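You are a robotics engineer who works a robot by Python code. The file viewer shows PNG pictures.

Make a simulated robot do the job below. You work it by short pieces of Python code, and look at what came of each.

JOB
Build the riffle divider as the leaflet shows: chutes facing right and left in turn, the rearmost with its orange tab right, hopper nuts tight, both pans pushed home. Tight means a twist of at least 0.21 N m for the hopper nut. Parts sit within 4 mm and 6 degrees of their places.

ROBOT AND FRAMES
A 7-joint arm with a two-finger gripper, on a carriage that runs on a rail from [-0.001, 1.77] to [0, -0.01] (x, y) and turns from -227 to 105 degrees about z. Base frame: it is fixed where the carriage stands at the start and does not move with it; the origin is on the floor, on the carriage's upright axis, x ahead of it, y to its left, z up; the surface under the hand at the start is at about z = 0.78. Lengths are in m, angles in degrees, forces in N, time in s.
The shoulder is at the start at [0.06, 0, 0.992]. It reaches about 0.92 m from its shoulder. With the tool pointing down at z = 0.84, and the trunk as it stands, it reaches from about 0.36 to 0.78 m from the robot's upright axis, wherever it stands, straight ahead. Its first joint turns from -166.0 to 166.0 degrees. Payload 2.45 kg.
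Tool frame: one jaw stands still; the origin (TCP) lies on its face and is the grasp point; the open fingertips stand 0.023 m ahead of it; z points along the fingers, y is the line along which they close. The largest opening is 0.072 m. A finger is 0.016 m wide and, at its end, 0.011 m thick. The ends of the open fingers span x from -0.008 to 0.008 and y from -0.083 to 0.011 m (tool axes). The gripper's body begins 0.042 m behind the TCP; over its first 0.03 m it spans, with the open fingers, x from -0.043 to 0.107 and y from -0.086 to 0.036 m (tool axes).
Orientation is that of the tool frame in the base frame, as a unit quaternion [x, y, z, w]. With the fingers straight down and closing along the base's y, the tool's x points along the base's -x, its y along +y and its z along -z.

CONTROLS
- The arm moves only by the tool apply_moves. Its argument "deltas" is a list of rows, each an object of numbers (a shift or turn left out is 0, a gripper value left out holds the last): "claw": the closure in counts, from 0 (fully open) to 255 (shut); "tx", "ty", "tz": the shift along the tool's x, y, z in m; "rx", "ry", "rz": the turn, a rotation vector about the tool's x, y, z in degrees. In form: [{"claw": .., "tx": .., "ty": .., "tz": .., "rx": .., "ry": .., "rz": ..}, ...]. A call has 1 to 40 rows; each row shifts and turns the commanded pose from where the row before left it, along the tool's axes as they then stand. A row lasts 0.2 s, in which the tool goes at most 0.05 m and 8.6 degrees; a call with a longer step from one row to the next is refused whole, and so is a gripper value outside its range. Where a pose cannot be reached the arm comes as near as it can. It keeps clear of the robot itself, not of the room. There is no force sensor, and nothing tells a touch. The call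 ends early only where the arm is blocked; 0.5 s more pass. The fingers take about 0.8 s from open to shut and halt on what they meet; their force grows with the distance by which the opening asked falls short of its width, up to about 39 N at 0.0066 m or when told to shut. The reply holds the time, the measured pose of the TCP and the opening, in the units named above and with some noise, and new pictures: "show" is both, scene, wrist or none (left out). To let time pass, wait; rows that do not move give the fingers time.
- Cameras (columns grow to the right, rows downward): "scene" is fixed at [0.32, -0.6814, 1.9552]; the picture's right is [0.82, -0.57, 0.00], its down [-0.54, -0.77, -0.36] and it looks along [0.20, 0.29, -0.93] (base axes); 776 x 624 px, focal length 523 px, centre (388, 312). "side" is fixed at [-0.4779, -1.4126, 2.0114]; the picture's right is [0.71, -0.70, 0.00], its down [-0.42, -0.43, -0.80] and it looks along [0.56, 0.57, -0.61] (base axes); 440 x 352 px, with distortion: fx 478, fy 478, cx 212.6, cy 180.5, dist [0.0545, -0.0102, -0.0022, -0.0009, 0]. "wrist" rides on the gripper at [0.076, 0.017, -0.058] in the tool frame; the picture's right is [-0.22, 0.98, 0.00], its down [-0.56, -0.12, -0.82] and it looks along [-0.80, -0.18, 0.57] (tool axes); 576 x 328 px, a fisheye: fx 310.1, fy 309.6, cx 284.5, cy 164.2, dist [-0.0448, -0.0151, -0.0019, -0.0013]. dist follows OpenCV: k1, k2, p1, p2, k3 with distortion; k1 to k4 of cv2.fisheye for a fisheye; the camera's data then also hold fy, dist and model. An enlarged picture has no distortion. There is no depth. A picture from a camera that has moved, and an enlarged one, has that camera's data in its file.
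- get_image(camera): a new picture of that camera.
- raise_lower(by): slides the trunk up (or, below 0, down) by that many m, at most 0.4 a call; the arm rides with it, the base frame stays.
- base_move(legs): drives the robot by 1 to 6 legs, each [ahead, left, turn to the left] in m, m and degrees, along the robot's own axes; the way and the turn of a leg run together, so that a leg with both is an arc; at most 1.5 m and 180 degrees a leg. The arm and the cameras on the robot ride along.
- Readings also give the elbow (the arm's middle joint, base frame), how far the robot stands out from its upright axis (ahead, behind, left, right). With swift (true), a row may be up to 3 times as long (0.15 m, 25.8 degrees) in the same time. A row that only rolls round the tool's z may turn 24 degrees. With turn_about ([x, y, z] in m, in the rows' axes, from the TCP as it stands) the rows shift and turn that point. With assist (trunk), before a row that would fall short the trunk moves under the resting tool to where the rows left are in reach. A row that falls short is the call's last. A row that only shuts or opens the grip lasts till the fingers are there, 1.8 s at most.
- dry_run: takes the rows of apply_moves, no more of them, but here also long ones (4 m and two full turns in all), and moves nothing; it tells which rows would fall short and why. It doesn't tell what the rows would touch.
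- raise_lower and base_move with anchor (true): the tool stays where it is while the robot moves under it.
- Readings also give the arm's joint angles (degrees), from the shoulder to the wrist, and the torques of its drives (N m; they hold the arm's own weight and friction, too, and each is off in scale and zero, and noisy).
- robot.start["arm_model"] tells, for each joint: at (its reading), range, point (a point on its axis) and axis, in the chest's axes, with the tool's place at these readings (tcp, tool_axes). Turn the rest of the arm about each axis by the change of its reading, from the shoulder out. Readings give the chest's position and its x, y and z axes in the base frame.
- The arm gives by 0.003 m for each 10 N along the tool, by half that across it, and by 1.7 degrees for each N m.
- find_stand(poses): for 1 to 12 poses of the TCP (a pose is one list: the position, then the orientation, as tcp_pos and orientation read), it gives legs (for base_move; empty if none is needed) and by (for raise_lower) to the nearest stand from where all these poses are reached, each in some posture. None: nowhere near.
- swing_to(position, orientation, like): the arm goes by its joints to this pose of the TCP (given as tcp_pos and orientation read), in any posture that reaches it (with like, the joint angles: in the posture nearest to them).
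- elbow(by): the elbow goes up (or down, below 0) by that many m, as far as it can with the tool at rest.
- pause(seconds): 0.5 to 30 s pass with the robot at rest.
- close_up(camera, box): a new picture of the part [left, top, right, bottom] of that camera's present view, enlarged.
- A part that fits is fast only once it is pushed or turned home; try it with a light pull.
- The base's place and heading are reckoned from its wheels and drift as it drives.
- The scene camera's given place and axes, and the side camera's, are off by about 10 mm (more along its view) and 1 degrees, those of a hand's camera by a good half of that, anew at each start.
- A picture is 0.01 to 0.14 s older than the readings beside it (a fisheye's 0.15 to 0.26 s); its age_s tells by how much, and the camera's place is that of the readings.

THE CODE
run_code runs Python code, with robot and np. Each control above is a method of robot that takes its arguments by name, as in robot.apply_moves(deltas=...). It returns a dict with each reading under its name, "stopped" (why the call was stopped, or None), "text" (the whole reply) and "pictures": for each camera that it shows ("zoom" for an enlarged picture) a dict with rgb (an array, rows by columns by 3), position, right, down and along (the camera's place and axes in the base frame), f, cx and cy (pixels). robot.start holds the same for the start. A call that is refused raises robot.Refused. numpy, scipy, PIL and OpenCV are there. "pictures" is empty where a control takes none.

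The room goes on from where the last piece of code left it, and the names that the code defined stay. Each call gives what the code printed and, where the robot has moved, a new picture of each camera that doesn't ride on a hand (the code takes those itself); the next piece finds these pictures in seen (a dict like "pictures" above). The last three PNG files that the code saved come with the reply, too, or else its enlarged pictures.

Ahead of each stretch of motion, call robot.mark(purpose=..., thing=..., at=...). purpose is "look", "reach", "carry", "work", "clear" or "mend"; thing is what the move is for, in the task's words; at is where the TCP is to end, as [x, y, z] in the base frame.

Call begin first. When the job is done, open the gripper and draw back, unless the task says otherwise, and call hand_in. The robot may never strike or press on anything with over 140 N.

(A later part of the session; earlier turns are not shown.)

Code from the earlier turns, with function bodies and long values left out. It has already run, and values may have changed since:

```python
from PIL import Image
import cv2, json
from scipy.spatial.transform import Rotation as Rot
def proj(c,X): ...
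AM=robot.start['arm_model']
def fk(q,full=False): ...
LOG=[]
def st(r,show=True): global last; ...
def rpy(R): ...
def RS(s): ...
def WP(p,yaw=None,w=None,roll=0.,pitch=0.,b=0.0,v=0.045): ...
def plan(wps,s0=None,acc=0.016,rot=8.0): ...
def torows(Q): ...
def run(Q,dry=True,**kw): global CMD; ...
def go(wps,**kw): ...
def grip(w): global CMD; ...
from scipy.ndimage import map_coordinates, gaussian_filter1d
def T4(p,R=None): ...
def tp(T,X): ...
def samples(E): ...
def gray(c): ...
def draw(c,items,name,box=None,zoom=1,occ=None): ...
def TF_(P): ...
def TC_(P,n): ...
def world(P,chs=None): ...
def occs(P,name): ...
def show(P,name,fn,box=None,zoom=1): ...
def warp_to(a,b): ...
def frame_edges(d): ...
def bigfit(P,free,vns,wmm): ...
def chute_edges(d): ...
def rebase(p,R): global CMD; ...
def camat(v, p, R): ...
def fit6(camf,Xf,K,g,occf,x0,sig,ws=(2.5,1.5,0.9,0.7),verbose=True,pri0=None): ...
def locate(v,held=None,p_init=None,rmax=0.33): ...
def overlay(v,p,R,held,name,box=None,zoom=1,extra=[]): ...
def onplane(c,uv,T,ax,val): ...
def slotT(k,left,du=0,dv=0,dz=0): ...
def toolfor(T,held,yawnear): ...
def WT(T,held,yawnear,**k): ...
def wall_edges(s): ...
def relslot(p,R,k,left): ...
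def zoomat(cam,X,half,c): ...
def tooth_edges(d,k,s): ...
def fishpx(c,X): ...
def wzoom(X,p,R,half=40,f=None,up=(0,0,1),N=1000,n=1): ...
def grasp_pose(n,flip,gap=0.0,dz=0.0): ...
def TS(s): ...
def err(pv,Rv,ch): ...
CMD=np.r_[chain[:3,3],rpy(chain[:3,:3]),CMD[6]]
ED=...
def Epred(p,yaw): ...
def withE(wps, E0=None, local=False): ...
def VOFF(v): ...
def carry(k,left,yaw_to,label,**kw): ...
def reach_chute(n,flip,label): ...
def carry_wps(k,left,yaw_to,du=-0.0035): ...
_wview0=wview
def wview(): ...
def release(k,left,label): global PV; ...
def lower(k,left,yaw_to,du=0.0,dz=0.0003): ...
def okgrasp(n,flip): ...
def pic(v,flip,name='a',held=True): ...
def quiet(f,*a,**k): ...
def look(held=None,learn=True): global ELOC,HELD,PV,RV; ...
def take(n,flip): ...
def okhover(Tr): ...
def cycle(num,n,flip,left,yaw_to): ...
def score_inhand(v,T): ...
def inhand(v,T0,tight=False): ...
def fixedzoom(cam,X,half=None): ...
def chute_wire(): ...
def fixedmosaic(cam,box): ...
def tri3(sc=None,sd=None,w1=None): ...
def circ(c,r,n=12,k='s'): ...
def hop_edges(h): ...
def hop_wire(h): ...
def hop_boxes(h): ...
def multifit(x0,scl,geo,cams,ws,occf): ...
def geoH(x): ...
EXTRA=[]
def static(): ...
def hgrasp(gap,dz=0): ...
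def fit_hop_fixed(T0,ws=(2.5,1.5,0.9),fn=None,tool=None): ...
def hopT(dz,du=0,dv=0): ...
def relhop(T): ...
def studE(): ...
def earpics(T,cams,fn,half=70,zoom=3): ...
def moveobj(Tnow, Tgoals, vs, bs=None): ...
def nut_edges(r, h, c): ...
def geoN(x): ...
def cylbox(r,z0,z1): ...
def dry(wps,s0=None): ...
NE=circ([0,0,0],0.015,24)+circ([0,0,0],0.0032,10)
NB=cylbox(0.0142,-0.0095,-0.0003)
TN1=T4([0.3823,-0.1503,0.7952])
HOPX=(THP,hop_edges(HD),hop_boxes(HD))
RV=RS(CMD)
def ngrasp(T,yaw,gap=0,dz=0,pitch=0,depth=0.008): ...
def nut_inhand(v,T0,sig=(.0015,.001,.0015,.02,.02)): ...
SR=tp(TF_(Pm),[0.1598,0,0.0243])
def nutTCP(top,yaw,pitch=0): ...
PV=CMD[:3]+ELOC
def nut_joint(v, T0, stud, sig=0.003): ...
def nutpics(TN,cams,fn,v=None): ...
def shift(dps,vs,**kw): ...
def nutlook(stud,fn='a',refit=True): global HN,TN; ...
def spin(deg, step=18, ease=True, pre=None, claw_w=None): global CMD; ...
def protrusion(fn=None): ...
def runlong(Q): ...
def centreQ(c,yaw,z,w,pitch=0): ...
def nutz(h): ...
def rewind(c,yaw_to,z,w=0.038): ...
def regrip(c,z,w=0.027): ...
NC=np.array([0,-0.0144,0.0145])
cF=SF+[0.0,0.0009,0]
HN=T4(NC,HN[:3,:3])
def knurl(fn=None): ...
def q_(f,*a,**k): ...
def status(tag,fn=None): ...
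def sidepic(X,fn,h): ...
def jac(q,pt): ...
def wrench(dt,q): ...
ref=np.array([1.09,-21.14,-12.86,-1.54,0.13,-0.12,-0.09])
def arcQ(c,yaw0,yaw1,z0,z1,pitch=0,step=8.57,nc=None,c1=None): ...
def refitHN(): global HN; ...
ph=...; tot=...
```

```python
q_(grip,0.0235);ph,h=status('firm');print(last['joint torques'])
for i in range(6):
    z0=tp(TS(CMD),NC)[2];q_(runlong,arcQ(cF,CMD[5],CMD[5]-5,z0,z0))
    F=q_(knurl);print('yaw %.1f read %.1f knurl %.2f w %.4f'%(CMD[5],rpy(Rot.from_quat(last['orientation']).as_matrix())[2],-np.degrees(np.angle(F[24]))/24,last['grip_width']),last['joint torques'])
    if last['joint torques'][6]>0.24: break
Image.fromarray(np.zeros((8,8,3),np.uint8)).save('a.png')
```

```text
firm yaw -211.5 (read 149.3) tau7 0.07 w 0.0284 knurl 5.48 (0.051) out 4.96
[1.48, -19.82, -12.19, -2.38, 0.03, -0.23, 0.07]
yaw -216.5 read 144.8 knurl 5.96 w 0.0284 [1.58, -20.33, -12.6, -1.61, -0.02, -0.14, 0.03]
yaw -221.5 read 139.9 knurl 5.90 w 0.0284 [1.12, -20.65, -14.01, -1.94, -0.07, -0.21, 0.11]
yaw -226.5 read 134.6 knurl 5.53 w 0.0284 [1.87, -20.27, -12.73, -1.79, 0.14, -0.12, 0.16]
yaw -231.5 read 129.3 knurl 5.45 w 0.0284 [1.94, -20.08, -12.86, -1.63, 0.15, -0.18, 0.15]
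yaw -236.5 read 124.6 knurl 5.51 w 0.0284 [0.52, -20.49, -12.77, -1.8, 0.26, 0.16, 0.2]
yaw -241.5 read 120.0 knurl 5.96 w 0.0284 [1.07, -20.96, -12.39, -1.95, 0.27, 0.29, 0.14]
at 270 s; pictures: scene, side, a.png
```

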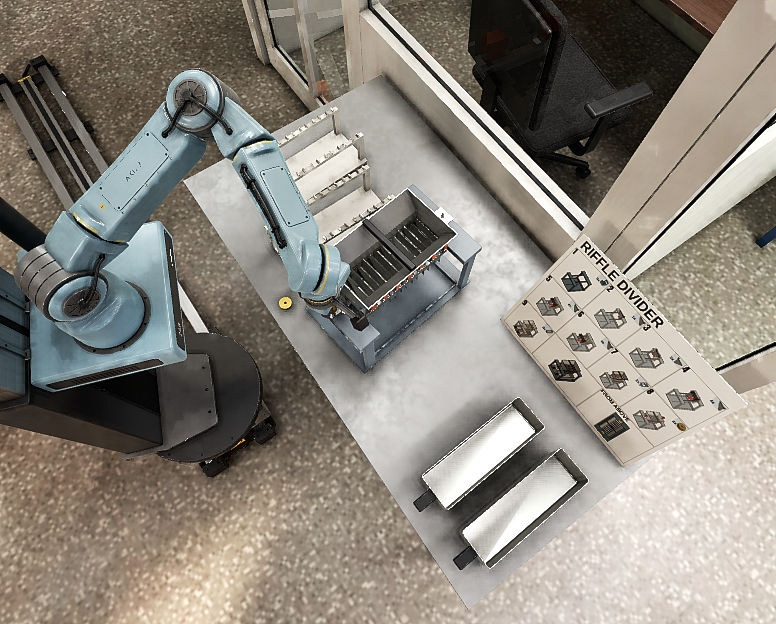

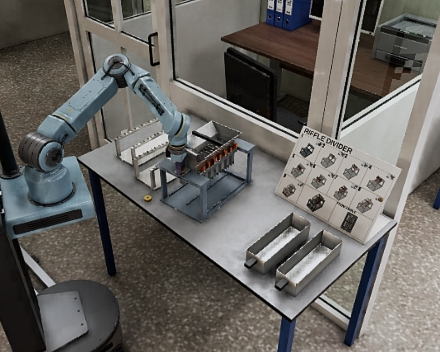

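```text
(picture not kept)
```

```python
z0=tp(TS(CMD),NC)[2];q_(runlong,arcQ(cF,CMD[5],CMD[5]-22,z0,z0))
ph,h=status('tight','a');print(last['joint angles'],last['joint torques'])
b=[r['joint torques'][6] for r in LOG if r['time']<260];print('baseline',np.mean(b),np.std(b))
```

```text
tight yaw -263.5 (read 97.5) tau7 0.24 w 0.0289 knurl 6.25 (0.047) out 5.00
[-34.1, 68.9, -83.3, 114.7, 46.4, 89.8, 138.3] [-0.61, -21.11, -12.88, -2.37, 0.66, 0.48, 0.24]
baseline -0.09187500000000001 0.038094249894176944
at 271 s; pictures: scene, side, a.png
```

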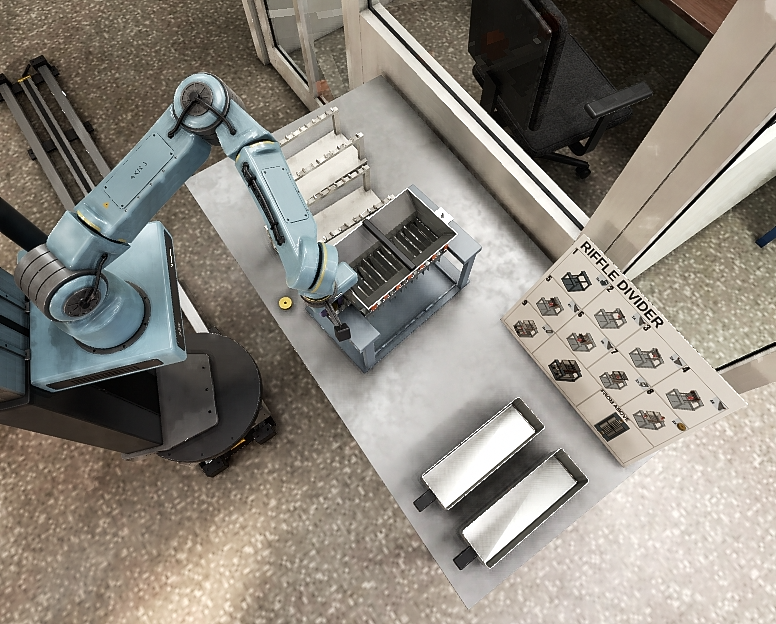

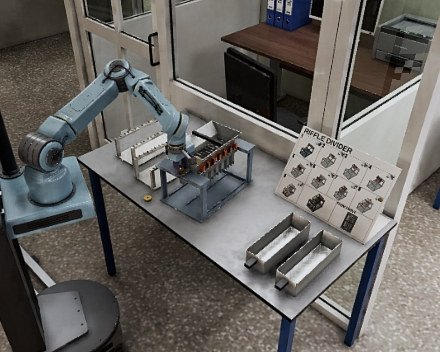

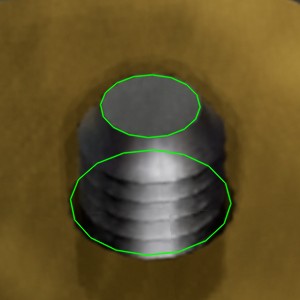

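```python
SH=np.array([0.0567,-0.0294,1.107]);LW=0.1816
def wristdist(s): return np.linalg.norm(s[:3]-RS(s)@[0,0,LW]-SH)
PIV=0.004   # the hand leans about a point this far under the nut's top
def rearS(c,yaw,ztop,w,pitch=None,dmax=0.7265,depth=0.0075):
    def mk(pt):
        s=np.r_[0,0,0,0,pt,yaw,w];nc=np.array([0,-0.0144-max(0,w-0.0288)/2,0.023-depth+PIV]);s[:3]=np.r_[c[:2],ztop-PIV]-RS(s)@nc;return s
    if pitch is not None: return mk(pitch)
    sg=np.sign(yaw-72.5)
    for a in np.arange(0,12,0.05):
        if wristdist(mk(sg*a))<=dmax: break
    return mk(sg*a)
cR=SR-np.array([-0.5,1.8,0])/1000
for yw in(122,100,72,50,20,0,-20,-43): s=rearS(cR,yw,0.982,0.027);print(yw,s[4].round(2),wristdist(s).round(4),wristdist(rearS(cR,yw,0.982,0.038,s[4])).round(4))
S=[CMD,np.r_[0.40,-0.28,1.08,0,0,-180,0.03],np.r_[0.38,-0.2,1.08,0,0,-40,0.03],np.r_[0.36,-0.15,1.05,0,7,88,0.03],np.r_[ngrasp(TN1,88,pitch=7),0,7,88,0.03],np.r_[0.36,-0.15,1.09,0,7,88,0.03],np.r_[0.72,-0.25,1.09,0,7,120,0.03],rearS(cR,122,1.006,0.027,7),rearS(cR,122,0.982,0.027,7)]
S+=[rearS(cR,y,0.982,0.027) for y in(122,100,72,50,20,0,-20,-43)]
print(robot.dry_run(deltas=torows(np.array(S)))['text'])
Image.fromarray(np.zeros((8,8,3),np.uint8)).save('a.png')
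```

```text
122 2.15 0.7264 0.7235
100 1.4 0.7264 0.7224
72 -11.95 0.7276 0.723
50 -1.25 0.7265 0.7223
20 -2.25 0.7264 0.7237
0 -3.2 0.7264 0.7251
-20 -4.5 0.7264 0.7267
-43 -6.8 0.7264 0.7285
every row is in reach
at 271 s; pictures: scene, side, a.png
```

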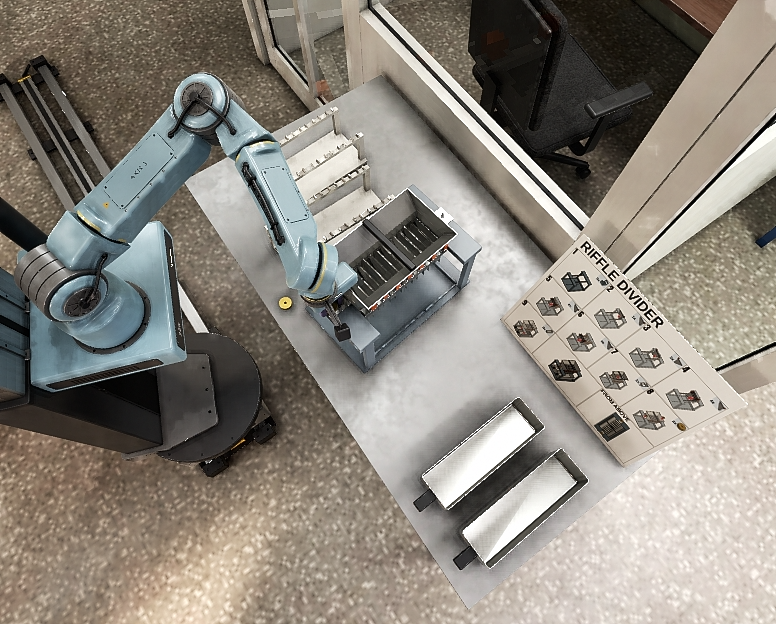

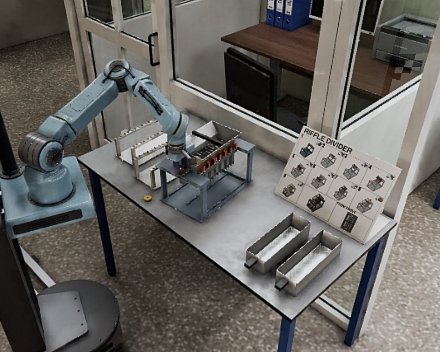

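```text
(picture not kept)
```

```python
robot.mark(purpose='clear',thing='hopper nut (front)',at=[0.41,-0.29,1.08])
z0=tp(TS(CMD),NC)[2];s,nc=centreQ(cF,CMD[5],z0,0.038);q_(run,np.array([CMD,s]))
p=CMD[:3].copy()
g=lambda gap,dz:ngrasp(TN1,88,gap,dz,pitch=7)
wps=[WP(p+[0,0,0.025],v=0.02,b=0.008),WP(p+[-0.02,0,0.085],yaw=-245,b=0.02)]
w2=withE([WP(g(0.008,0.25)+[-0.01,0,0],yaw=88,pitch=7,w=0.046,b=0.01),WP(g(0.008,0.18),pitch=7,b=0.02),WP(g(0.008,0.04),pitch=7,b=0.01,v=0.035),WP(g(0.008,0.010),pitch=7,v=0.02)])
Q=plan(wps+w2,rot=8.5);print(len(Q));print(Q[::4,:6].round(3))
robot.mark(purpose='reach',thing='hopper nut (rear)',at=[float(a) for a in g(0,0)])
i=int(np.argmax(Q[:,5]>-150))
q_(runlong,Q[:i+1]);q_(runlong,Q[i:]);print(last['joint angles'],last['joint torques'])
v=look();print((RV.T@(PV-g(0,0)))*1000)
overlay(v,PV,RV,None,'a',[500,300,1900,1300],0.5,extra=[(TN1,NE+circ([0,0,-0.01],0.015,24),(0,255,0))]);
```

```text
52
[[   0.423   -0.293    0.993    0.      -0.05  -263.5  ]
 [   0.406   -0.292    1.068    0.       0.074 -244.431]
 [   0.398   -0.278    1.075    0.       0.713 -210.893]
 [   0.393   -0.263    1.073    0.       1.412 -177.356]
 [   0.387   -0.248    1.071    0.       2.113 -143.82 ]
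 [   0.382   -0.233    1.069    0.       2.813 -110.283]
 [   0.376   -0.219    1.067    0.       3.513  -76.746]
 [   0.371   -0.204    1.065    0.       4.213  -43.209]
 [   0.365   -0.189    1.063    0.       4.914   -9.672]
 [   0.36    -0.174    1.061    0.       5.614   23.864]
 [   0.355   -0.159    1.058    0.       6.314   57.401]
 [   0.353   -0.145    1.031    0.       6.95    87.86 ]
 [   0.36    -0.145    0.883    0.       6.95    87.86 ]]
[-12.0, 52.8, -10.7, 139.0, -3.4, -15.0, -92.8] [-0.43, -20.63, -1.45, 0.38, 0.19, -0.17, -0.04]
   fit n 32 med 0.21 sd [0.18 0.3  0.42 2.93 2.92 3.  ]
   vis [ 0.3591 -0.1493  0.8245] [ 0.03  7.2  88.58] | cam-vis [-0.97 -1.09 -4.12] [-0.01  0.01  0.01] read-vis [-0.3  -0.58 -3.47] [ 0.07 -0.12 -0.03] cmd-vis [ 0.99  4.66 -7.16] [ 0.25 -0.03 -0.72]
   E [-0.99 -4.66  7.16] pred [-0.69 -2.04  2.71]
[  4.3405   8.256  -14.0088]
at 284 s; pictures: scene, side, a.png
```

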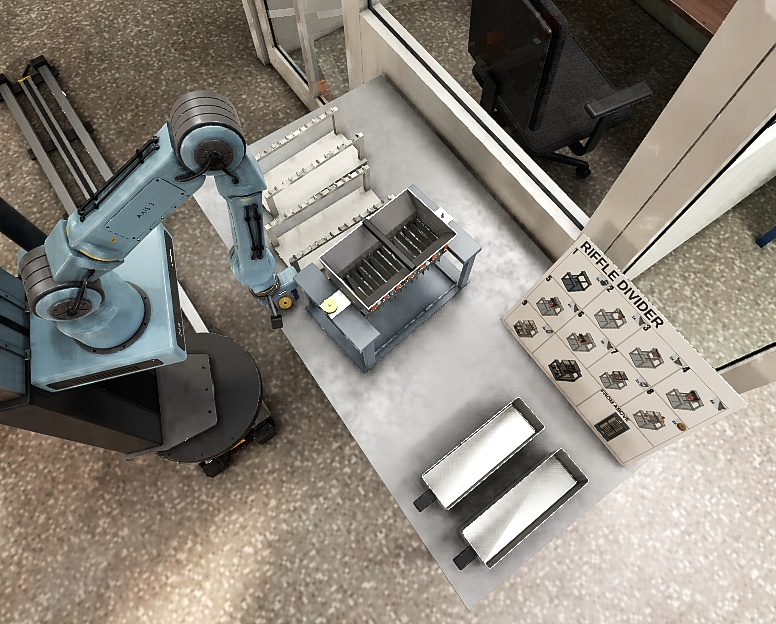

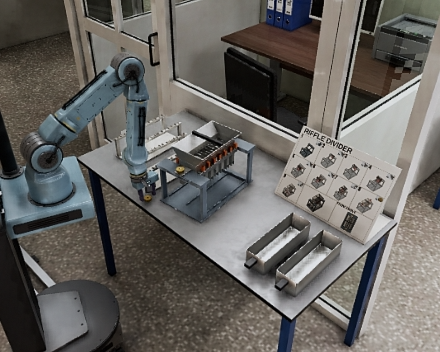

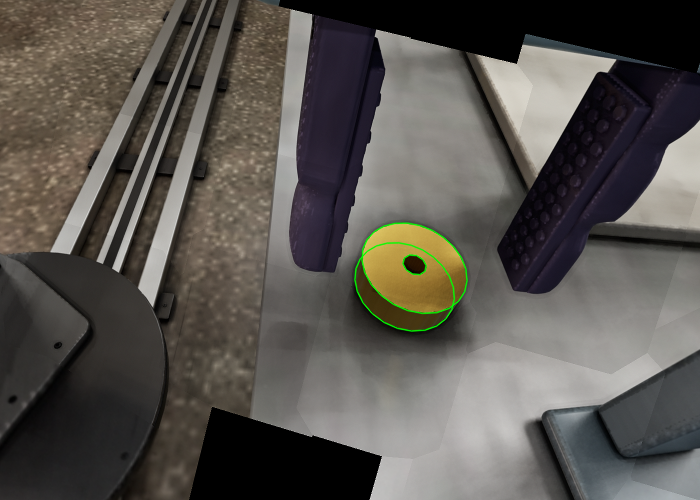

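```python
ED.pop()
for r in LOG[-32::3]: print(r['time'],end=' ')
print()
CMD[5]+=0.55;CMD[:3]+=[0,-0.002,0.003];ELOC=PV-CMD[:3];ELOC[2]-=0.0008
go(withE([WP(g(0.002,0.001),yaw=88,pitch=7,v=0.008,b=0.002),WP(g(0,0.0005),pitch=7,v=0.005,w=0.036)],ELOC))
r=grip(0.0)
v=wview();HN=nut_inhand(v,np.linalg.inv(T4(g(0,0),RS(np.r_[0,0,0,0,7,88])))@TN1)
EXTRA[:]=[HOPX]
PV=CMD[:3]+ELOC
def nutTCP(top,yaw,pitch=0): return np.array(top)-RS(np.r_[0,0,0,0,pitch,yaw])@HN[:3,3]
wps=[WP(PV+[0,0,0.02],pitch=7,v=0.02,b=0.008),WP([PV[0]-0.005,PV[1],1.09],pitch=7,b=0.04),WP([0.55,-0.17,1.095],yaw=105,pitch=7,b=0.06),WP(nutTCP(SR+[-0.003,0,0.082],120,7),yaw=120,pitch=7,b=0.015),WP(nutTCP(SR+[0,0,0.022],120,7),pitch=7,v=0.015)]
Q=plan(withE(wps,ELOC));print(max(wristdist(s) for s in Q));print(Q[-9:,:6].round(3))
robot.mark(purpose='carry',thing='hopper nut (rear)',at=[float(a) for a in nutTCP(SR,120,7)])
run(Q)
v=nutlook(SR)
```

```text
212.9 223.9 234.2 241.9 248.2 258.2 261.9 267.2 268.8 270.2 276.1 
t 284.7 p [0.3668, -0.1482, 0.8078] rpy [ 0.04  7.14 87.97] w 0.0359 stop None 
  q [-12.5, 54.8, -10.3, 137.1, -2.7, -15.0, -91.8] tau [0.07, -20.47, -1.47, 0.4, 0.09, -0.13, -0.14] chest [-0.0007, -0.0086, 1.1066]
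  rows 3 cam-pose [ 0.3662 -0.1481  0.8074] err mm [-2.25 -3.74  0.19] deg [-0.18  0.05  0.17]
t 285.5 p [0.3668, -0.1482, 0.8078] rpy [ 0.04  7.14 87.97] w 0.0288 stop None 
  q [-12.5, 54.9, -10.3, 137.1, -2.7, -15.0, -91.8] tau [-0.15, -20.41, -1.41, 0.2, 0.11, -0.05, -0.06] chest [-0.0007, -0.0086, 1.1066]
   fit n 38 med 0.17 sd [ 0.32  0.16  0.35  9.04 10.8 ]
   nut in hand [  1.12 -14.61  13.99] tilt [ 0.1  -0.23]
0.7205399404753883
[[  0.585  -0.187   1.089   0.      6.95  107.546]
 [  0.626  -0.205   1.087   0.      6.95  110.769]
 [  0.667  -0.224   1.084   0.      6.95  113.95 ]
 [  0.708  -0.242   1.082   0.      6.95  117.114]
 [  0.738  -0.256   1.077   0.      6.95  119.487]
 [  0.744  -0.258   1.06    0.      6.95  119.86 ]
 [  0.745  -0.258   1.045   0.      6.95  119.86 ]
 [  0.745  -0.258   1.03    0.      6.95  119.86 ]
 [  0.746  -0.258   1.02    0.      6.95  119.86 ]]
t 290.1 p [0.7458, -0.2583, 1.0219] rpy [  0.12   7.36 119.99] w 0.0284 stop None 
  q [-3.3, 65.7, 0.2, 37.8, -30.0, 84.8, -160.1] tau [-0.34, -32.34, 0.51, -6.03, 0.11, -0.24, -0.04] chest [0.0001, -0.0079, 1.1067]
  rows 20 cam-pose [ 0.7456 -0.2584  1.0191] err mm [-0.38 -0.15 -0.63] deg [-0.35 -0.07  0.12]
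   E [-2.    1.27  3.22] pred [-0.63  2.13  2.1 ]
   fit n 36 med 0.27 sd [0.24 0.13 0.26 8.03 9.87]
   nut in hand [  1.14 -14.49  14.06] tilt [0.07 0.04]
   wrist: nut top - stud top [-1.5  -1.06 22.94] tilt [0.17 0.04]
   fit n [7, 11, 37] med 0.42
   nut top - stud top [-1.49 -1.22 23.11] sd [0.08 0.22 0.27]
at 290 s; pictures: scene, side, a.png
```

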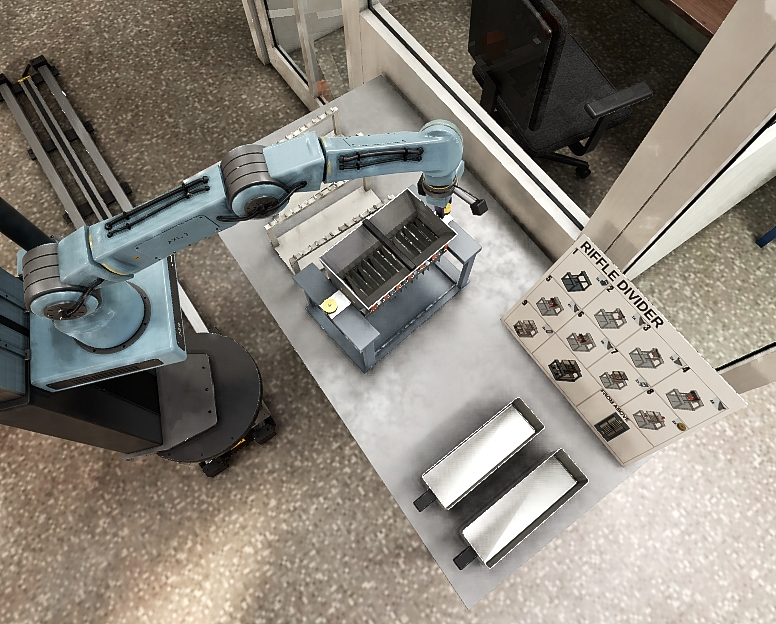

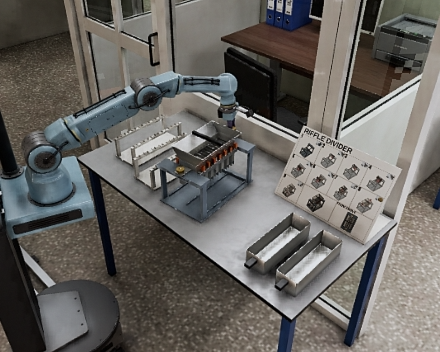

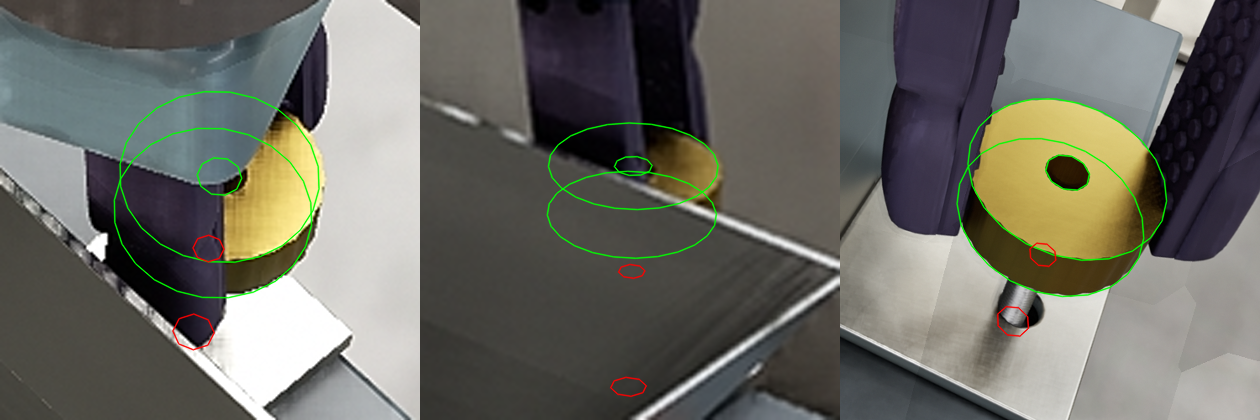

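```python
shift([[0.0013,0.0009,-0.005],[0.0013,0.0009,-0.0135]],[0.004,0.003])
v=nutlook(SR)
```

```text
t 291.3 p [0.7461, -0.257, 1.0085] rpy [  0.18   7.26 119.99] w 0.0284 stop None 
  q [-3.3, 66.4, 0.5, 38.7, -29.6, 82.7, -159.1] tau [-0.08, -31.98, 0.69, -6.27, 0.06, -0.26, -0.03] chest [0.0002, -0.0079, 1.1067]
  rows 5 cam-pose [ 0.7449 -0.2578  1.0066] err mm [-2.34 -0.39  0.3 ] deg [-0.36  0.07  0.19]
   E [-2.16  1.43  3.15] pred [-0.64  2.09  2.04]
   fit n 36 med 0.27 sd [0.24 0.13 0.26 8.03 9.85]
   nut in hand [  1.14 -14.49  14.05] tilt [0.02 0.01]
   wrist: nut top - stud top [-0.38  0.01  9.37] tilt [0.24 0.06]
   fit n [6, 4, 36] med 0.42
   nut top - stud top [-0.39 -0.23  9.62] sd [0.08 0.25 0.3 ]
at 291 s; pictures: scene, side, a.png
```

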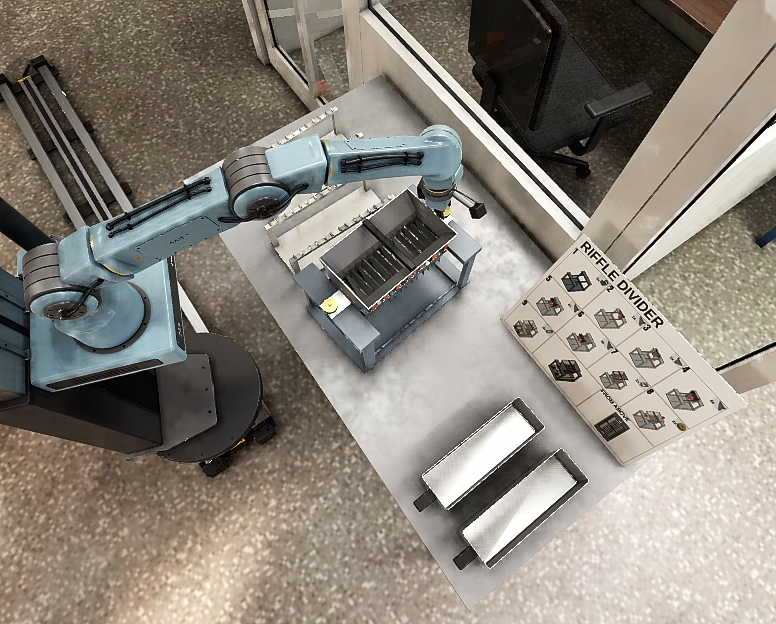

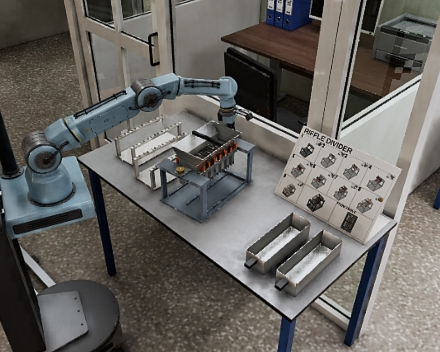

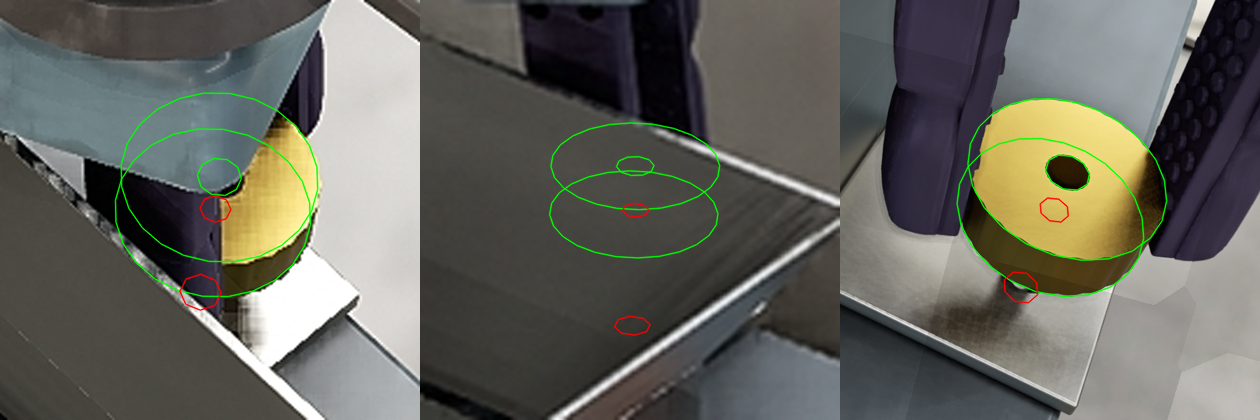

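```python
shift([[0.0002,0,-0.0125]],[0.004])
v=nutlook(SR);h=protrusion('b')
```

```text
t 292.3 p [0.746, -0.2576, 0.9977] rpy [  0.12   7.35 119.89] w 0.0284 stop None 
  q [-3.2, 66.9, 0.7, 39.3, -29.3, 81.4, -158.4] tau [0.24, -27.96, 0.34, -5.5, 0.0, -0.64, -0.04] chest [-0.0008, -0.0078, 1.1076]
  rows 4 cam-pose [ 0.7454 -0.2572  0.9985] err mm [-2.04  0.22  4.76] deg [-0.3   0.01  0.09]
   E [-3.06  1.45  4.91] pred [-0.64  2.04  1.98]
   fit n 36 med 0.25 sd [ 0.25  0.13  0.26  8.2  10.  ]
   nut in hand [  1.18 -14.46  14.  ] tilt [-0.02 -0.11]
   wrist: nut top - stud top [-1.02  0.   -1.26] tilt [-0.1  -0.06]
   fit n [6, 0, 37] med 0.3
   nut top - stud top [-0.99 -0.08 -1.16] sd [0.08 0.24 0.3 ]
   stud stands out 1.04 mm
at 292 s; pictures: scene, side, a.png, b.png
```

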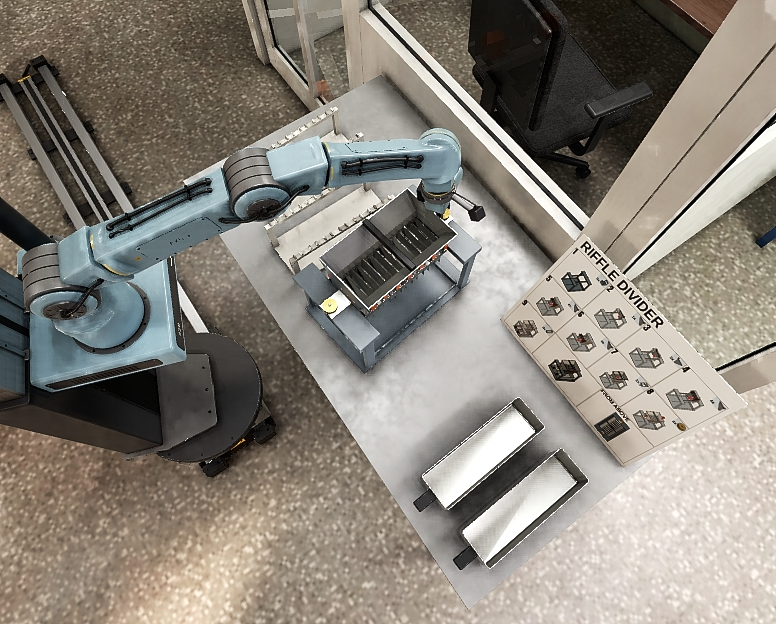

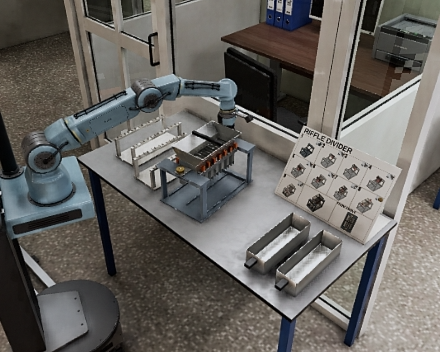

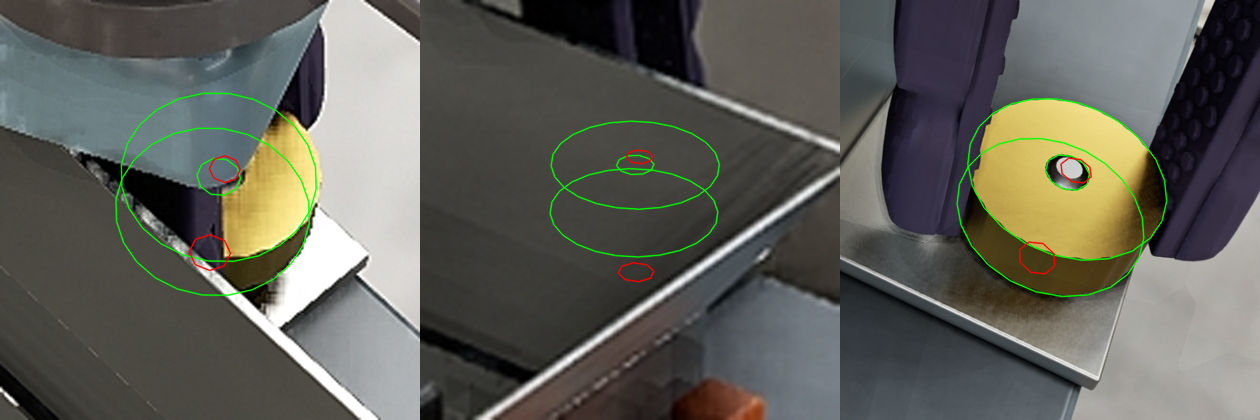

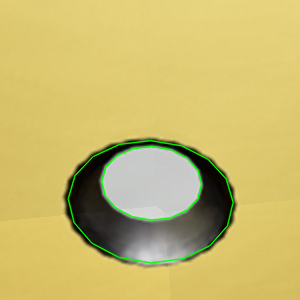

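```python
robot.mark(purpose='work',thing='hopper nut (rear)',at=[float(a) for a in nutTCP(SR+[0,0,-0.005],0,-3)])
def prof(y,first=False): return np.interp(y,[-43,-20,20,68,90,122],[-7.2,-5,-2.8,0,7,7] if first else [-7.2,-5,-2.8,-0.3,1.3,3])
def rearQ(c,y0,y1,z0,z1,w,pv,first=False,c0=None):
    ys=np.linspace(y0,y1,400);S=[]
    for t,y in zip(np.linspace(0,1,400),ys):
        s=np.r_[0,0,0,0,prof(y,first),y,w];cc=np.array(c[:2]) if c0 is None else np.array(c0[:2])+(np.array(c[:2])-c0[:2])*min(1,3*t)
        s[:3]=np.r_[cc,z0+(z1-z0)*t-PIV]-RS(s)@pv;S.append(s)
    S=np.array(S);L=np.r_[0,np.cumsum(np.linalg.norm(np.diff(S[:,3:6],axis=0),axis=1))];n=int(np.ceil(L[-1]/8.45))
    return np.array([CMD]+[[np.interp(l,L,S[:,j]) for j in range(7)] for l in np.linspace(0,L[-1],n+1)[1:]])
pv1=tp(HN,[0,0,-PIV]);c0=tp(TS(CMD),pv1);cR=SR+[0.0015,-0.0014,0];print(pv1,c0-SR)
Q=rearQ(cR,CMD[5],-40,c0[2]+PIV+0.0005,c0[2]+PIV+0.0005,0.027,pv1,True,c0);print([round(wristdist(s),4) for s in Q])
runlong(Q)
def refitHN():
    global HN
    v=_wview0(box=[150,20,380,190],zoom=3,f=900,W=1000,H=900,al=(-0.72,-0.25,0.66));T0=T4([0,-0.0144,0.0155],RS(CMD).T@Rot.from_euler('z',CMD[5],degrees=True).as_matrix())
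    HN=q_(nut_inhand,v,T0);return (HN[:3,3]*1000).round(1),np.degrees(np.arcsin((RS(CMD)@HN[:3,2])[:2])).round(1),v
a,b,v=refitHN();print(a,b)
cs=fixedzoom('scene',SR+[-0.02,0,0.02],45)
Image.fromarray(np.hstack([cv2.resize(v['cam']['rgb'],(693,624)),cs['rgb']])).save('a.png')
```

```text
[ 0.0007 -0.0145  0.018 ] [ 0.0021 -0.0014 -0.0101]
[np.float64(0.7143), np.float64(0.7154), np.float64(0.717), np.float64(0.7192), np.float64(0.7224), np.float64(0.726), np.float64(0.7276), np.float64(0.7277), np.float64(0.7276), np.float64(0.7274), np.float64(0.7271), np.float64(0.7267), np.float64(0.7262), np.float64(0.7258), np.float64(0.7255), np.float64(0.7254), np.float64(0.7254), np.float64(0.7257), np.float64(0.7258), np.float64(0.7257), np.float64(0.7262)]
t 296.7 p [0.7679, -0.242, 0.9978] rpy [  0.06  -6.93 -39.6 ] w 0.0284 stop None 
  q [-9.2, 72.4, -20.8, 29.2, -7.8, 87.7, -7.1] tau [1.31, -29.95, -2.94, -4.76, -0.27, -0.04, -0.1] chest [-0.0004, -0.0077, 1.1075]
  rows 20 cam-pose [ 0.7675 -0.2414  0.9965] err mm [-1.57 -0.76  2.05] deg [0.02 0.03 0.47]
[ -0.5 -14.6  13. ] [-0.3  0.3]
at 297 s; pictures: scene, side, a.png
```

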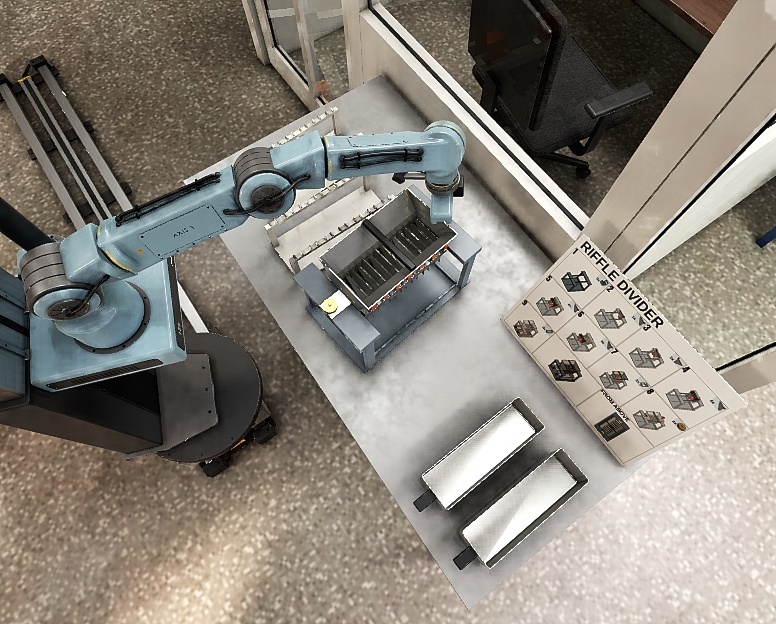

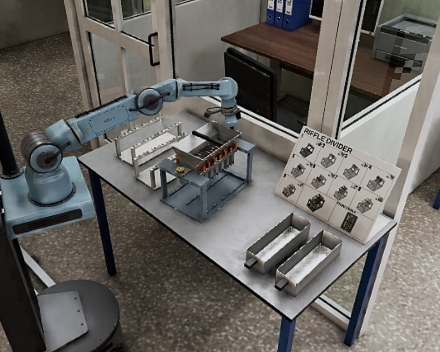

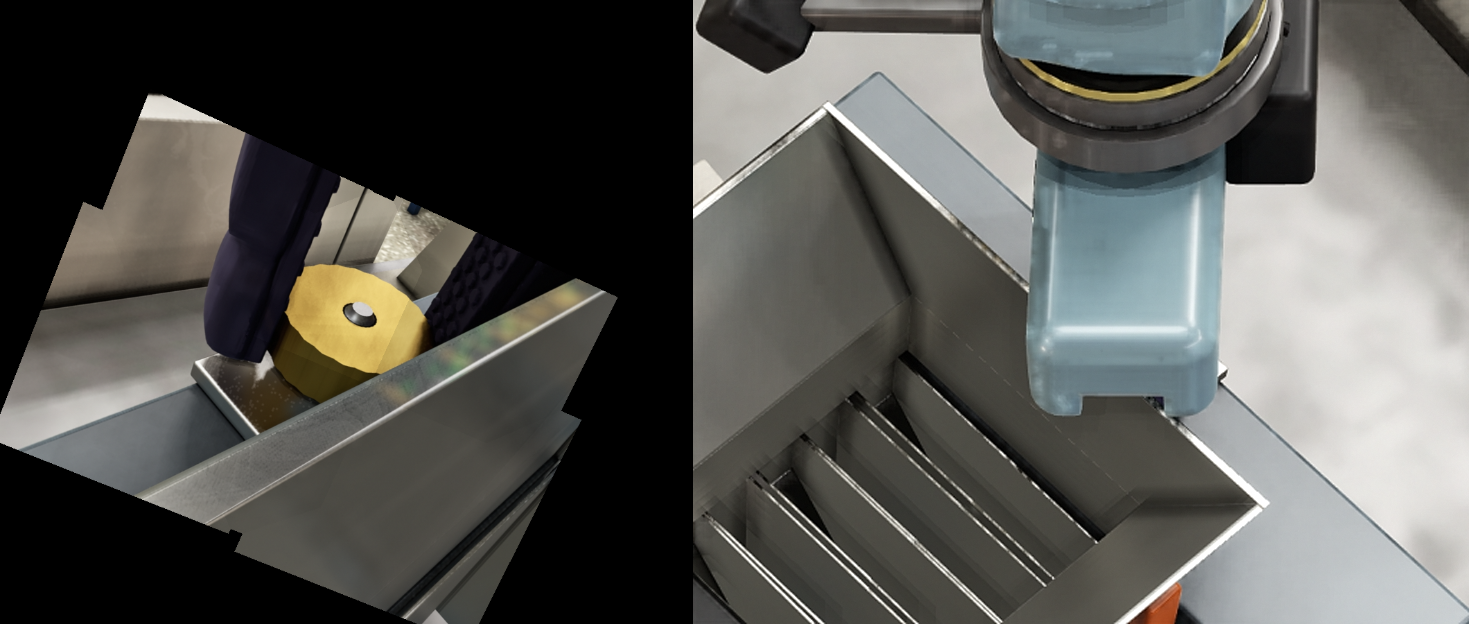

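```python
h=protrusion('b')
def pvw(w): return np.array([0,-0.0144-max(0,w-0.0288)/2,0.0155+PIV])
def rearpose(c,y,z,w,wcmd=None):
    s=np.r_[0,0,0,0,prof(y),y,w if wcmd is None else wcmd];s[:3]=np.r_[c[:2],z-PIV]-RS(s)@pvw(w);return s
def rear_rewind(c,z,y1=120):
    s=rearpose(c,CMD[5],z,0.037);q_(run,np.array([CMD,s]))
    q_(runlong,rearQ(c,CMD[5],y1,z,z,0.037,pvw(0.037)))
def nut_open_look():
    v=_wview0(box=[130,20,380,190],zoom=3,f=900,W=1000,H=900,al=(-0.72,-0.3,0.66))
    T0=T4([0,-0.0185,0.0155],RS(CMD).T@Rot.from_euler('z',CMD[5],degrees=True).as_matrix());T=q_(nut_inhand,v,T0,sig=(.002,.002,.002,.01,.01));return T,v
ZR=lambda h:SR[2]-h/1000-0.0028
rear_rewind(cR,ZR(h))
T,v=nut_open_look();print(T[:3,3]*1000,'nut in chain frame - cR',(tp(TS(CMD),tp(T,[0,0,-PIV]))-np.r_[cR[:2],ZR(h)-PIV])*1000,last['joint angles'],last['joint torques'],last['tcp_pos']-CMD[:3],rpy(Rot.from_quat(last['orientation']).as_matrix())-CMD[3:6])
draw(camat(v,np.zeros(3),np.eye(3)),[(T,NE,(0,255,0))],'a',None,0.6);
```

```text
stud stands out 1.48 mm
[ -0.9425 -19.01    14.2364] nut in chain frame - cR [-0.1561  1.3015  1.2094] [-1.9, 69.6, 1.4, 32.9, -29.9, 89.8, -164.1] [-0.05, -31.94, 0.94, -5.92, 0.19, -0.11, -0.07] [-0.0012 -0.0031 -0.0001] [-0.0633 -0.023   0.2528]
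at 302 s; pictures: scene, side, b.png, a.png
```

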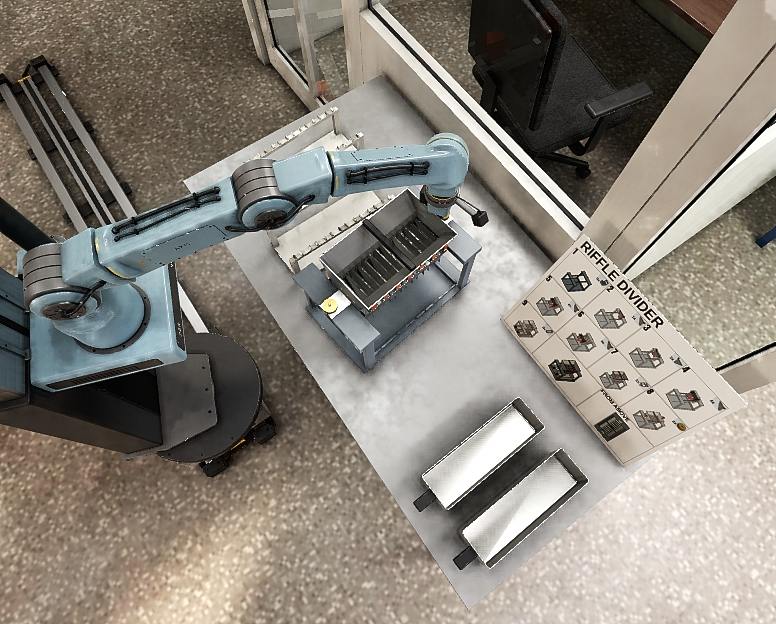

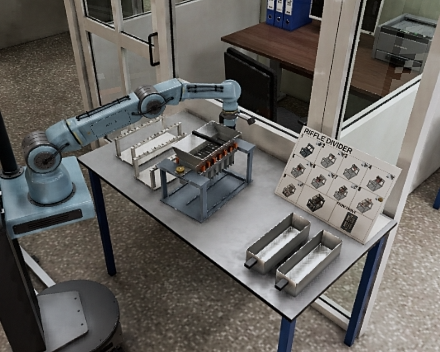

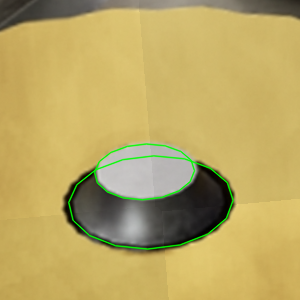

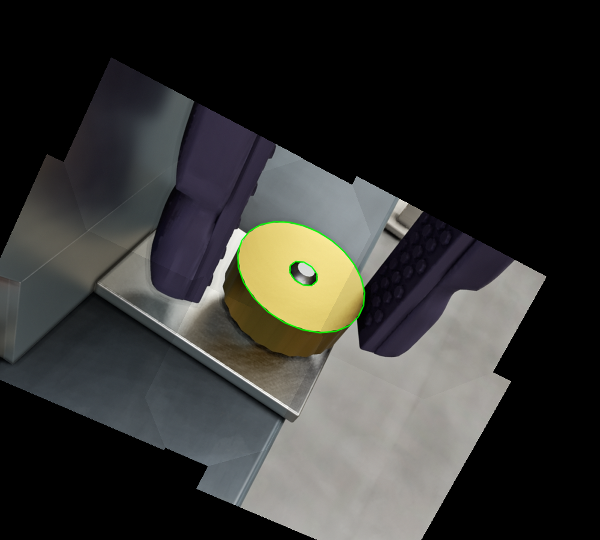

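```python
zoff=0.0012;cR=cR+[0,0.0006,0];totR=160
def rear_regrip(c,z,w=0.027):
    q_(run,np.array([CMD,rearpose(c,CMD[5],z,0.0288,0.032),rearpose(c,CMD[5],z,0.0288,w)]))
def rear_stroke(y1=-40,rewind=True):
    global h,totR,zoff,cR
    hh=1.04+totR/360
    rear_regrip(cR,ZR(hh)+zoff);d=CMD[5]-y1
    q_(runlong,rearQ(cR,CMD[5],y1,ZR(hh)+zoff,ZR(hh+d/360)+zoff,0.027,pvw(0.0288)));totR+=d
    tq=last['joint torques'];w=last['grip_width'];a,b,v=refitHN();h=q_(protrusion,'b')
    print(totR,'out %.2f (expected %.2f)'%(h,1.04+totR/360),'in hand',a,'w',w,tq)
    assert tq[6]<0.05 and a[2]>12.5
    if rewind:
        hh=1.04+totR/360;rear_rewind(cR,ZR(hh)+zoff)
        T,v=nut_open_look();e=tp(TS(CMD),tp(T,[0,0,-PIV]))-np.r_[cR[:2],ZR(hh)+zoff-PIV];print('    offset',(e*1000).round(2),last['joint torques'])
        assert np.abs(e).max()<0.0035
        zoff+=0.6*e[2];cR=cR+np.r_[0.4*(e[:2]-[0,0.0005]),0]
for i in range(4): rear_stroke()
```

```text
320.0 out 1.84 (expected 1.93) in hand [ -1.  -14.5  15.2] w 0.0288 [-0.22, -31.13, -2.13, -5.84, 0.04, -0.02, -0.07]
    offset [-0.97  0.6   1.1 ] [-0.32, -31.21, 0.52, -5.87, 0.01, -0.02, -0.09]
480.0 out 2.28 (expected 2.37) in hand [ -0.8 -14.5  15.8] w 0.0288 [-1.45, -30.63, -1.74, -5.14, 0.2, 0.56, -0.05]
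    offset [-0.17  0.17 -1.17] [-0.28, -31.85, 0.91, -6.16, 0.2, 0.05, -0.06]
640.0 out 2.72 (expected 2.82) in hand [ -0.3 -14.6  15.9] w 0.0286 [-0.67, -30.65, -1.54, -5.0, -0.04, 0.43, -0.05]
    offset [-1.22  0.29  0.17] [-0.29, -31.48, 0.69, -6.2, 0.05, 0.02, -0.07]
800.0 out 3.12 (expected 3.26) in hand [ -0.8 -14.6  15.9] w 0.0288 [-0.51, -30.82, -0.98, -5.41, -0.02, 0.16, -0.15]
    offset [0.27 0.14 0.27] [-0.09, -31.32, 0.77, -6.14, 0.1, 0.01, -0.05]
at 341 s; pictures: scene, side, b.png
```

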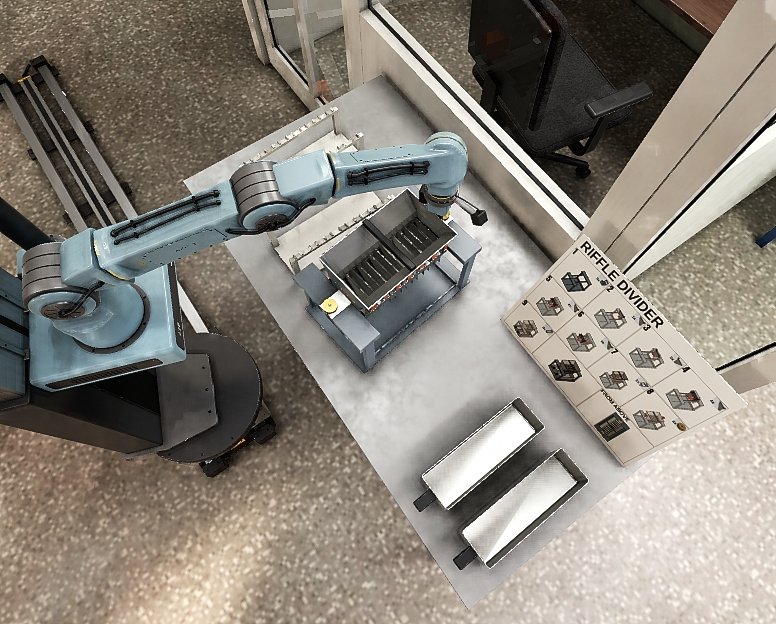

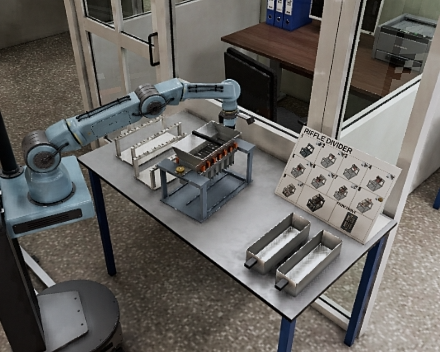

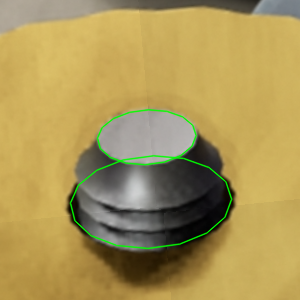

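```python
for i in range(3): rear_stroke()
rear_stroke(rewind=False)
```

```text
960.0 out 3.48 (expected 3.71) in hand [ -0.5 -14.5  15.4] w 0.0285 [-1.34, -32.05, -1.25, -5.9, 0.01, -0.38, -0.1]
    offset [-0.45  0.97  0.18] [0.18, -32.29, 1.79, -5.96, 0.17, 0.0, -0.13]
1120.0 out 3.96 (expected 4.15) in hand [ -0.5 -14.6  16.3] w 0.029 [-2.05, -31.62, -0.25, -5.79, 0.27, 0.01, -0.13]
    offset [-0.89 -0.62 -0.7 ] [-0.04, -31.92, 1.98, -5.9, 0.05, -0.08, -0.09]
1280.0 out 4.36 (expected 4.60) in hand [ -1.1 -14.5  15.8] w 0.0286 [-0.99, -31.17, -1.15, -5.63, 0.0, -0.39, -0.1]
    offset [-0.92  0.4   1.14] [-0.53, -31.64, 1.4, -5.82, 0.01, -0.08, -0.09]
1440.0 out 4.72 (expected 5.04) in hand [ -0.3 -14.5  15.7] w 0.0285 [-2.6, -32.15, 0.1, -6.13, 0.46, -0.28, -0.11]
at 375 s; pictures: scene, side, b.png
```

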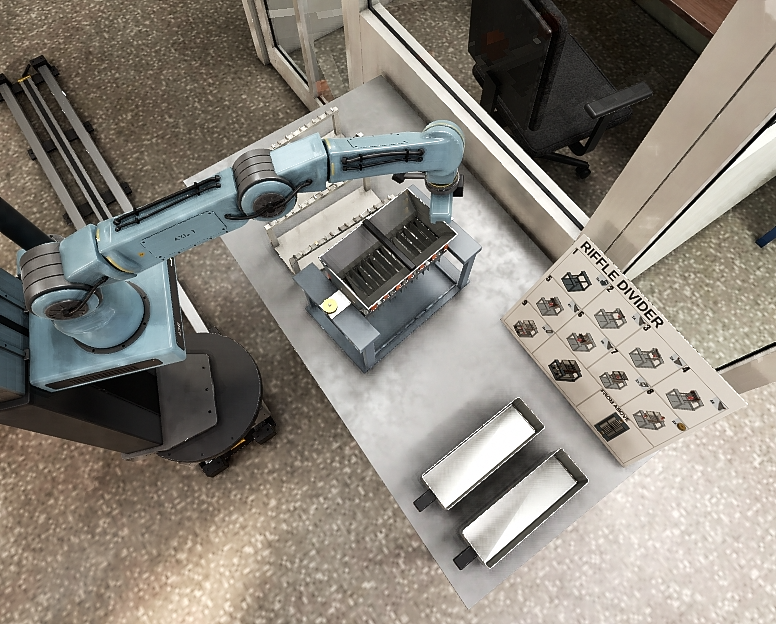

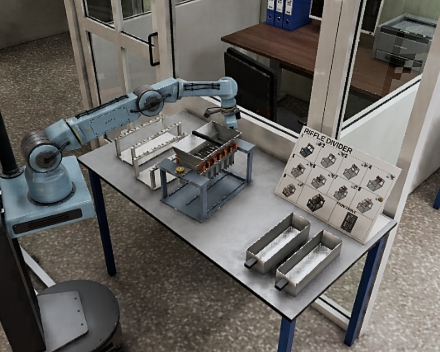

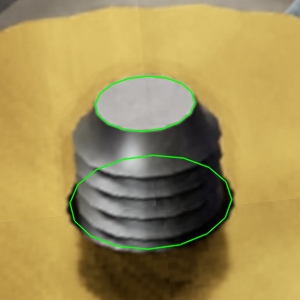

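```python
hh=4.9;rear_rewind(cR,ZR(hh)+zoff)
T,v=nut_open_look();e=tp(TS(CMD),tp(T,[0,0,-PIV]))-np.r_[cR[:2],ZR(hh)+zoff-PIV];print('offset',(e*1000).round(2));assert np.abs(e).max()<0.0035
zoff+=0.6*e[2];cR=cR+np.r_[0.4*(e[:2]-[0,0.0005]),0]
rear_regrip(cR,ZR(hh)+zoff,0.0235)
def knurl2():
    global HN
    vz=wzoom(HN[:3,3],np.zeros(3),np.eye(3),half=52,up=RS(CMD)@[0,0,-1],N=1000,n=2);c=camat(vz,np.zeros(3),np.eye(3));g=gray(vz['cam'])
    X,Dn,K=samples(circ([0,0,0],0.015,36)+circ([0,0,-0.01],0.015,36));T0=T4(HN[:3,3],RS(CMD).T@Rot.from_euler('z',CMD[5]+180,degrees=True).as_matrix())
    def TT(x): return T4(T0[:3,3]+x[:3],T0[:3,:3]@Rot.from_rotvec([x[3],x[4],0]).as_matrix())
    wd=last['grip_width'];fb=[([-.0085,0,-.045],[.0085,.015,.0235]),([-.0085,-wd-.015,-.045],[.0085,-wd,.0235])]
    x,sd=fit6(lambda x:c,lambda x:(tp(TT(x),X),Dn@TT(x)[:3,:3].T),K,g,lambda x:[(np.eye(4),fb),(TT(x),NB)],np.zeros(5),np.array([.001,.0007,.001,.015,.015]),ws=(2.5,1.5,0.8,0.5),verbose=False)
    T=HN=TT(x);a=np.radians(np.arange(-180,180,0.25));rr=np.arange(0.0138,0.0162,0.00003)
    Pp=np.stack([np.outer(rr,np.cos(a)),np.outer(rr,np.sin(a)),np.zeros((len(rr),len(a)))],-1).reshape(-1,3);U=proj(c,tp(T,Pp))
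    im=np.stack([map_coordinates(vz['cam']['rgb'][...,k].astype(float),[U[:,1],U[:,0]],order=1) for k in range(3)],-1).reshape(len(rr),len(a),3)
    G=np.sqrt((gaussian_filter1d(im,2,axis=0,order=1)**2).sum(-1));G=gaussian_filter1d(G,3,axis=1);r=rr[G.argmax(0)]*1000
    ad=np.degrees(a);m=(np.abs(ad)<60)|(np.abs(ad)>135);r0=np.clip(r-gaussian_filter1d(r,40,mode='wrap'),-.3,.3);F=(r0[m]*np.exp(-24j*a[m])).mean()
    return 'knurl %.2f (%.3f)'%(-np.degrees(np.angle(F))/24,abs(F))
refitHN();print(knurl2(),last['grip_width'],last['joint torques'])
def tighten_step(d):
    global totR
    q_(runlong,rearQ(cR,CMD[5],CMD[5]-d,ZR(hh)+zoff,ZR(hh)+zoff,0.0235,pvw(0.0288)));totR+=d
    print(totR,'yaw %.0f'%CMD[5],knurl2(),last['grip_width'],last['joint torques']);return last['joint torques'][6]+0.09
t=tighten_step(70)
while t<0.29 and CMD[5]>-39:
    t=tighten_step(min(CMD[5]+40,float(np.clip((0.33-t)/0.0037*0.7,12,50))))
h=protrusion('b')
```

```text
offset [-0.4   0.1   0.07]
knurl 7.35 (0.065) 0.0286 [0.3, -31.85, 1.49, -6.51, -0.04, -0.01, -0.15]
1510.0 yaw 50 knurl 4.06 (0.010) 0.0284 [-0.88, -34.74, 0.95, -7.13, 0.13, -0.99, -0.09]
1560.0 yaw 0 knurl -2.55 (0.024) 0.0284 [-0.41, -34.49, -0.35, -7.14, -0.1, -0.65, -0.01]
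1600.0 yaw -40 knurl 2.58 (0.039) 0.0284 [0.54, -33.9, -1.76, -6.8, -0.23, -0.72, 0.12]
   stud stands out 5.04 mm
at 386 s; pictures: scene, side, b.png
```

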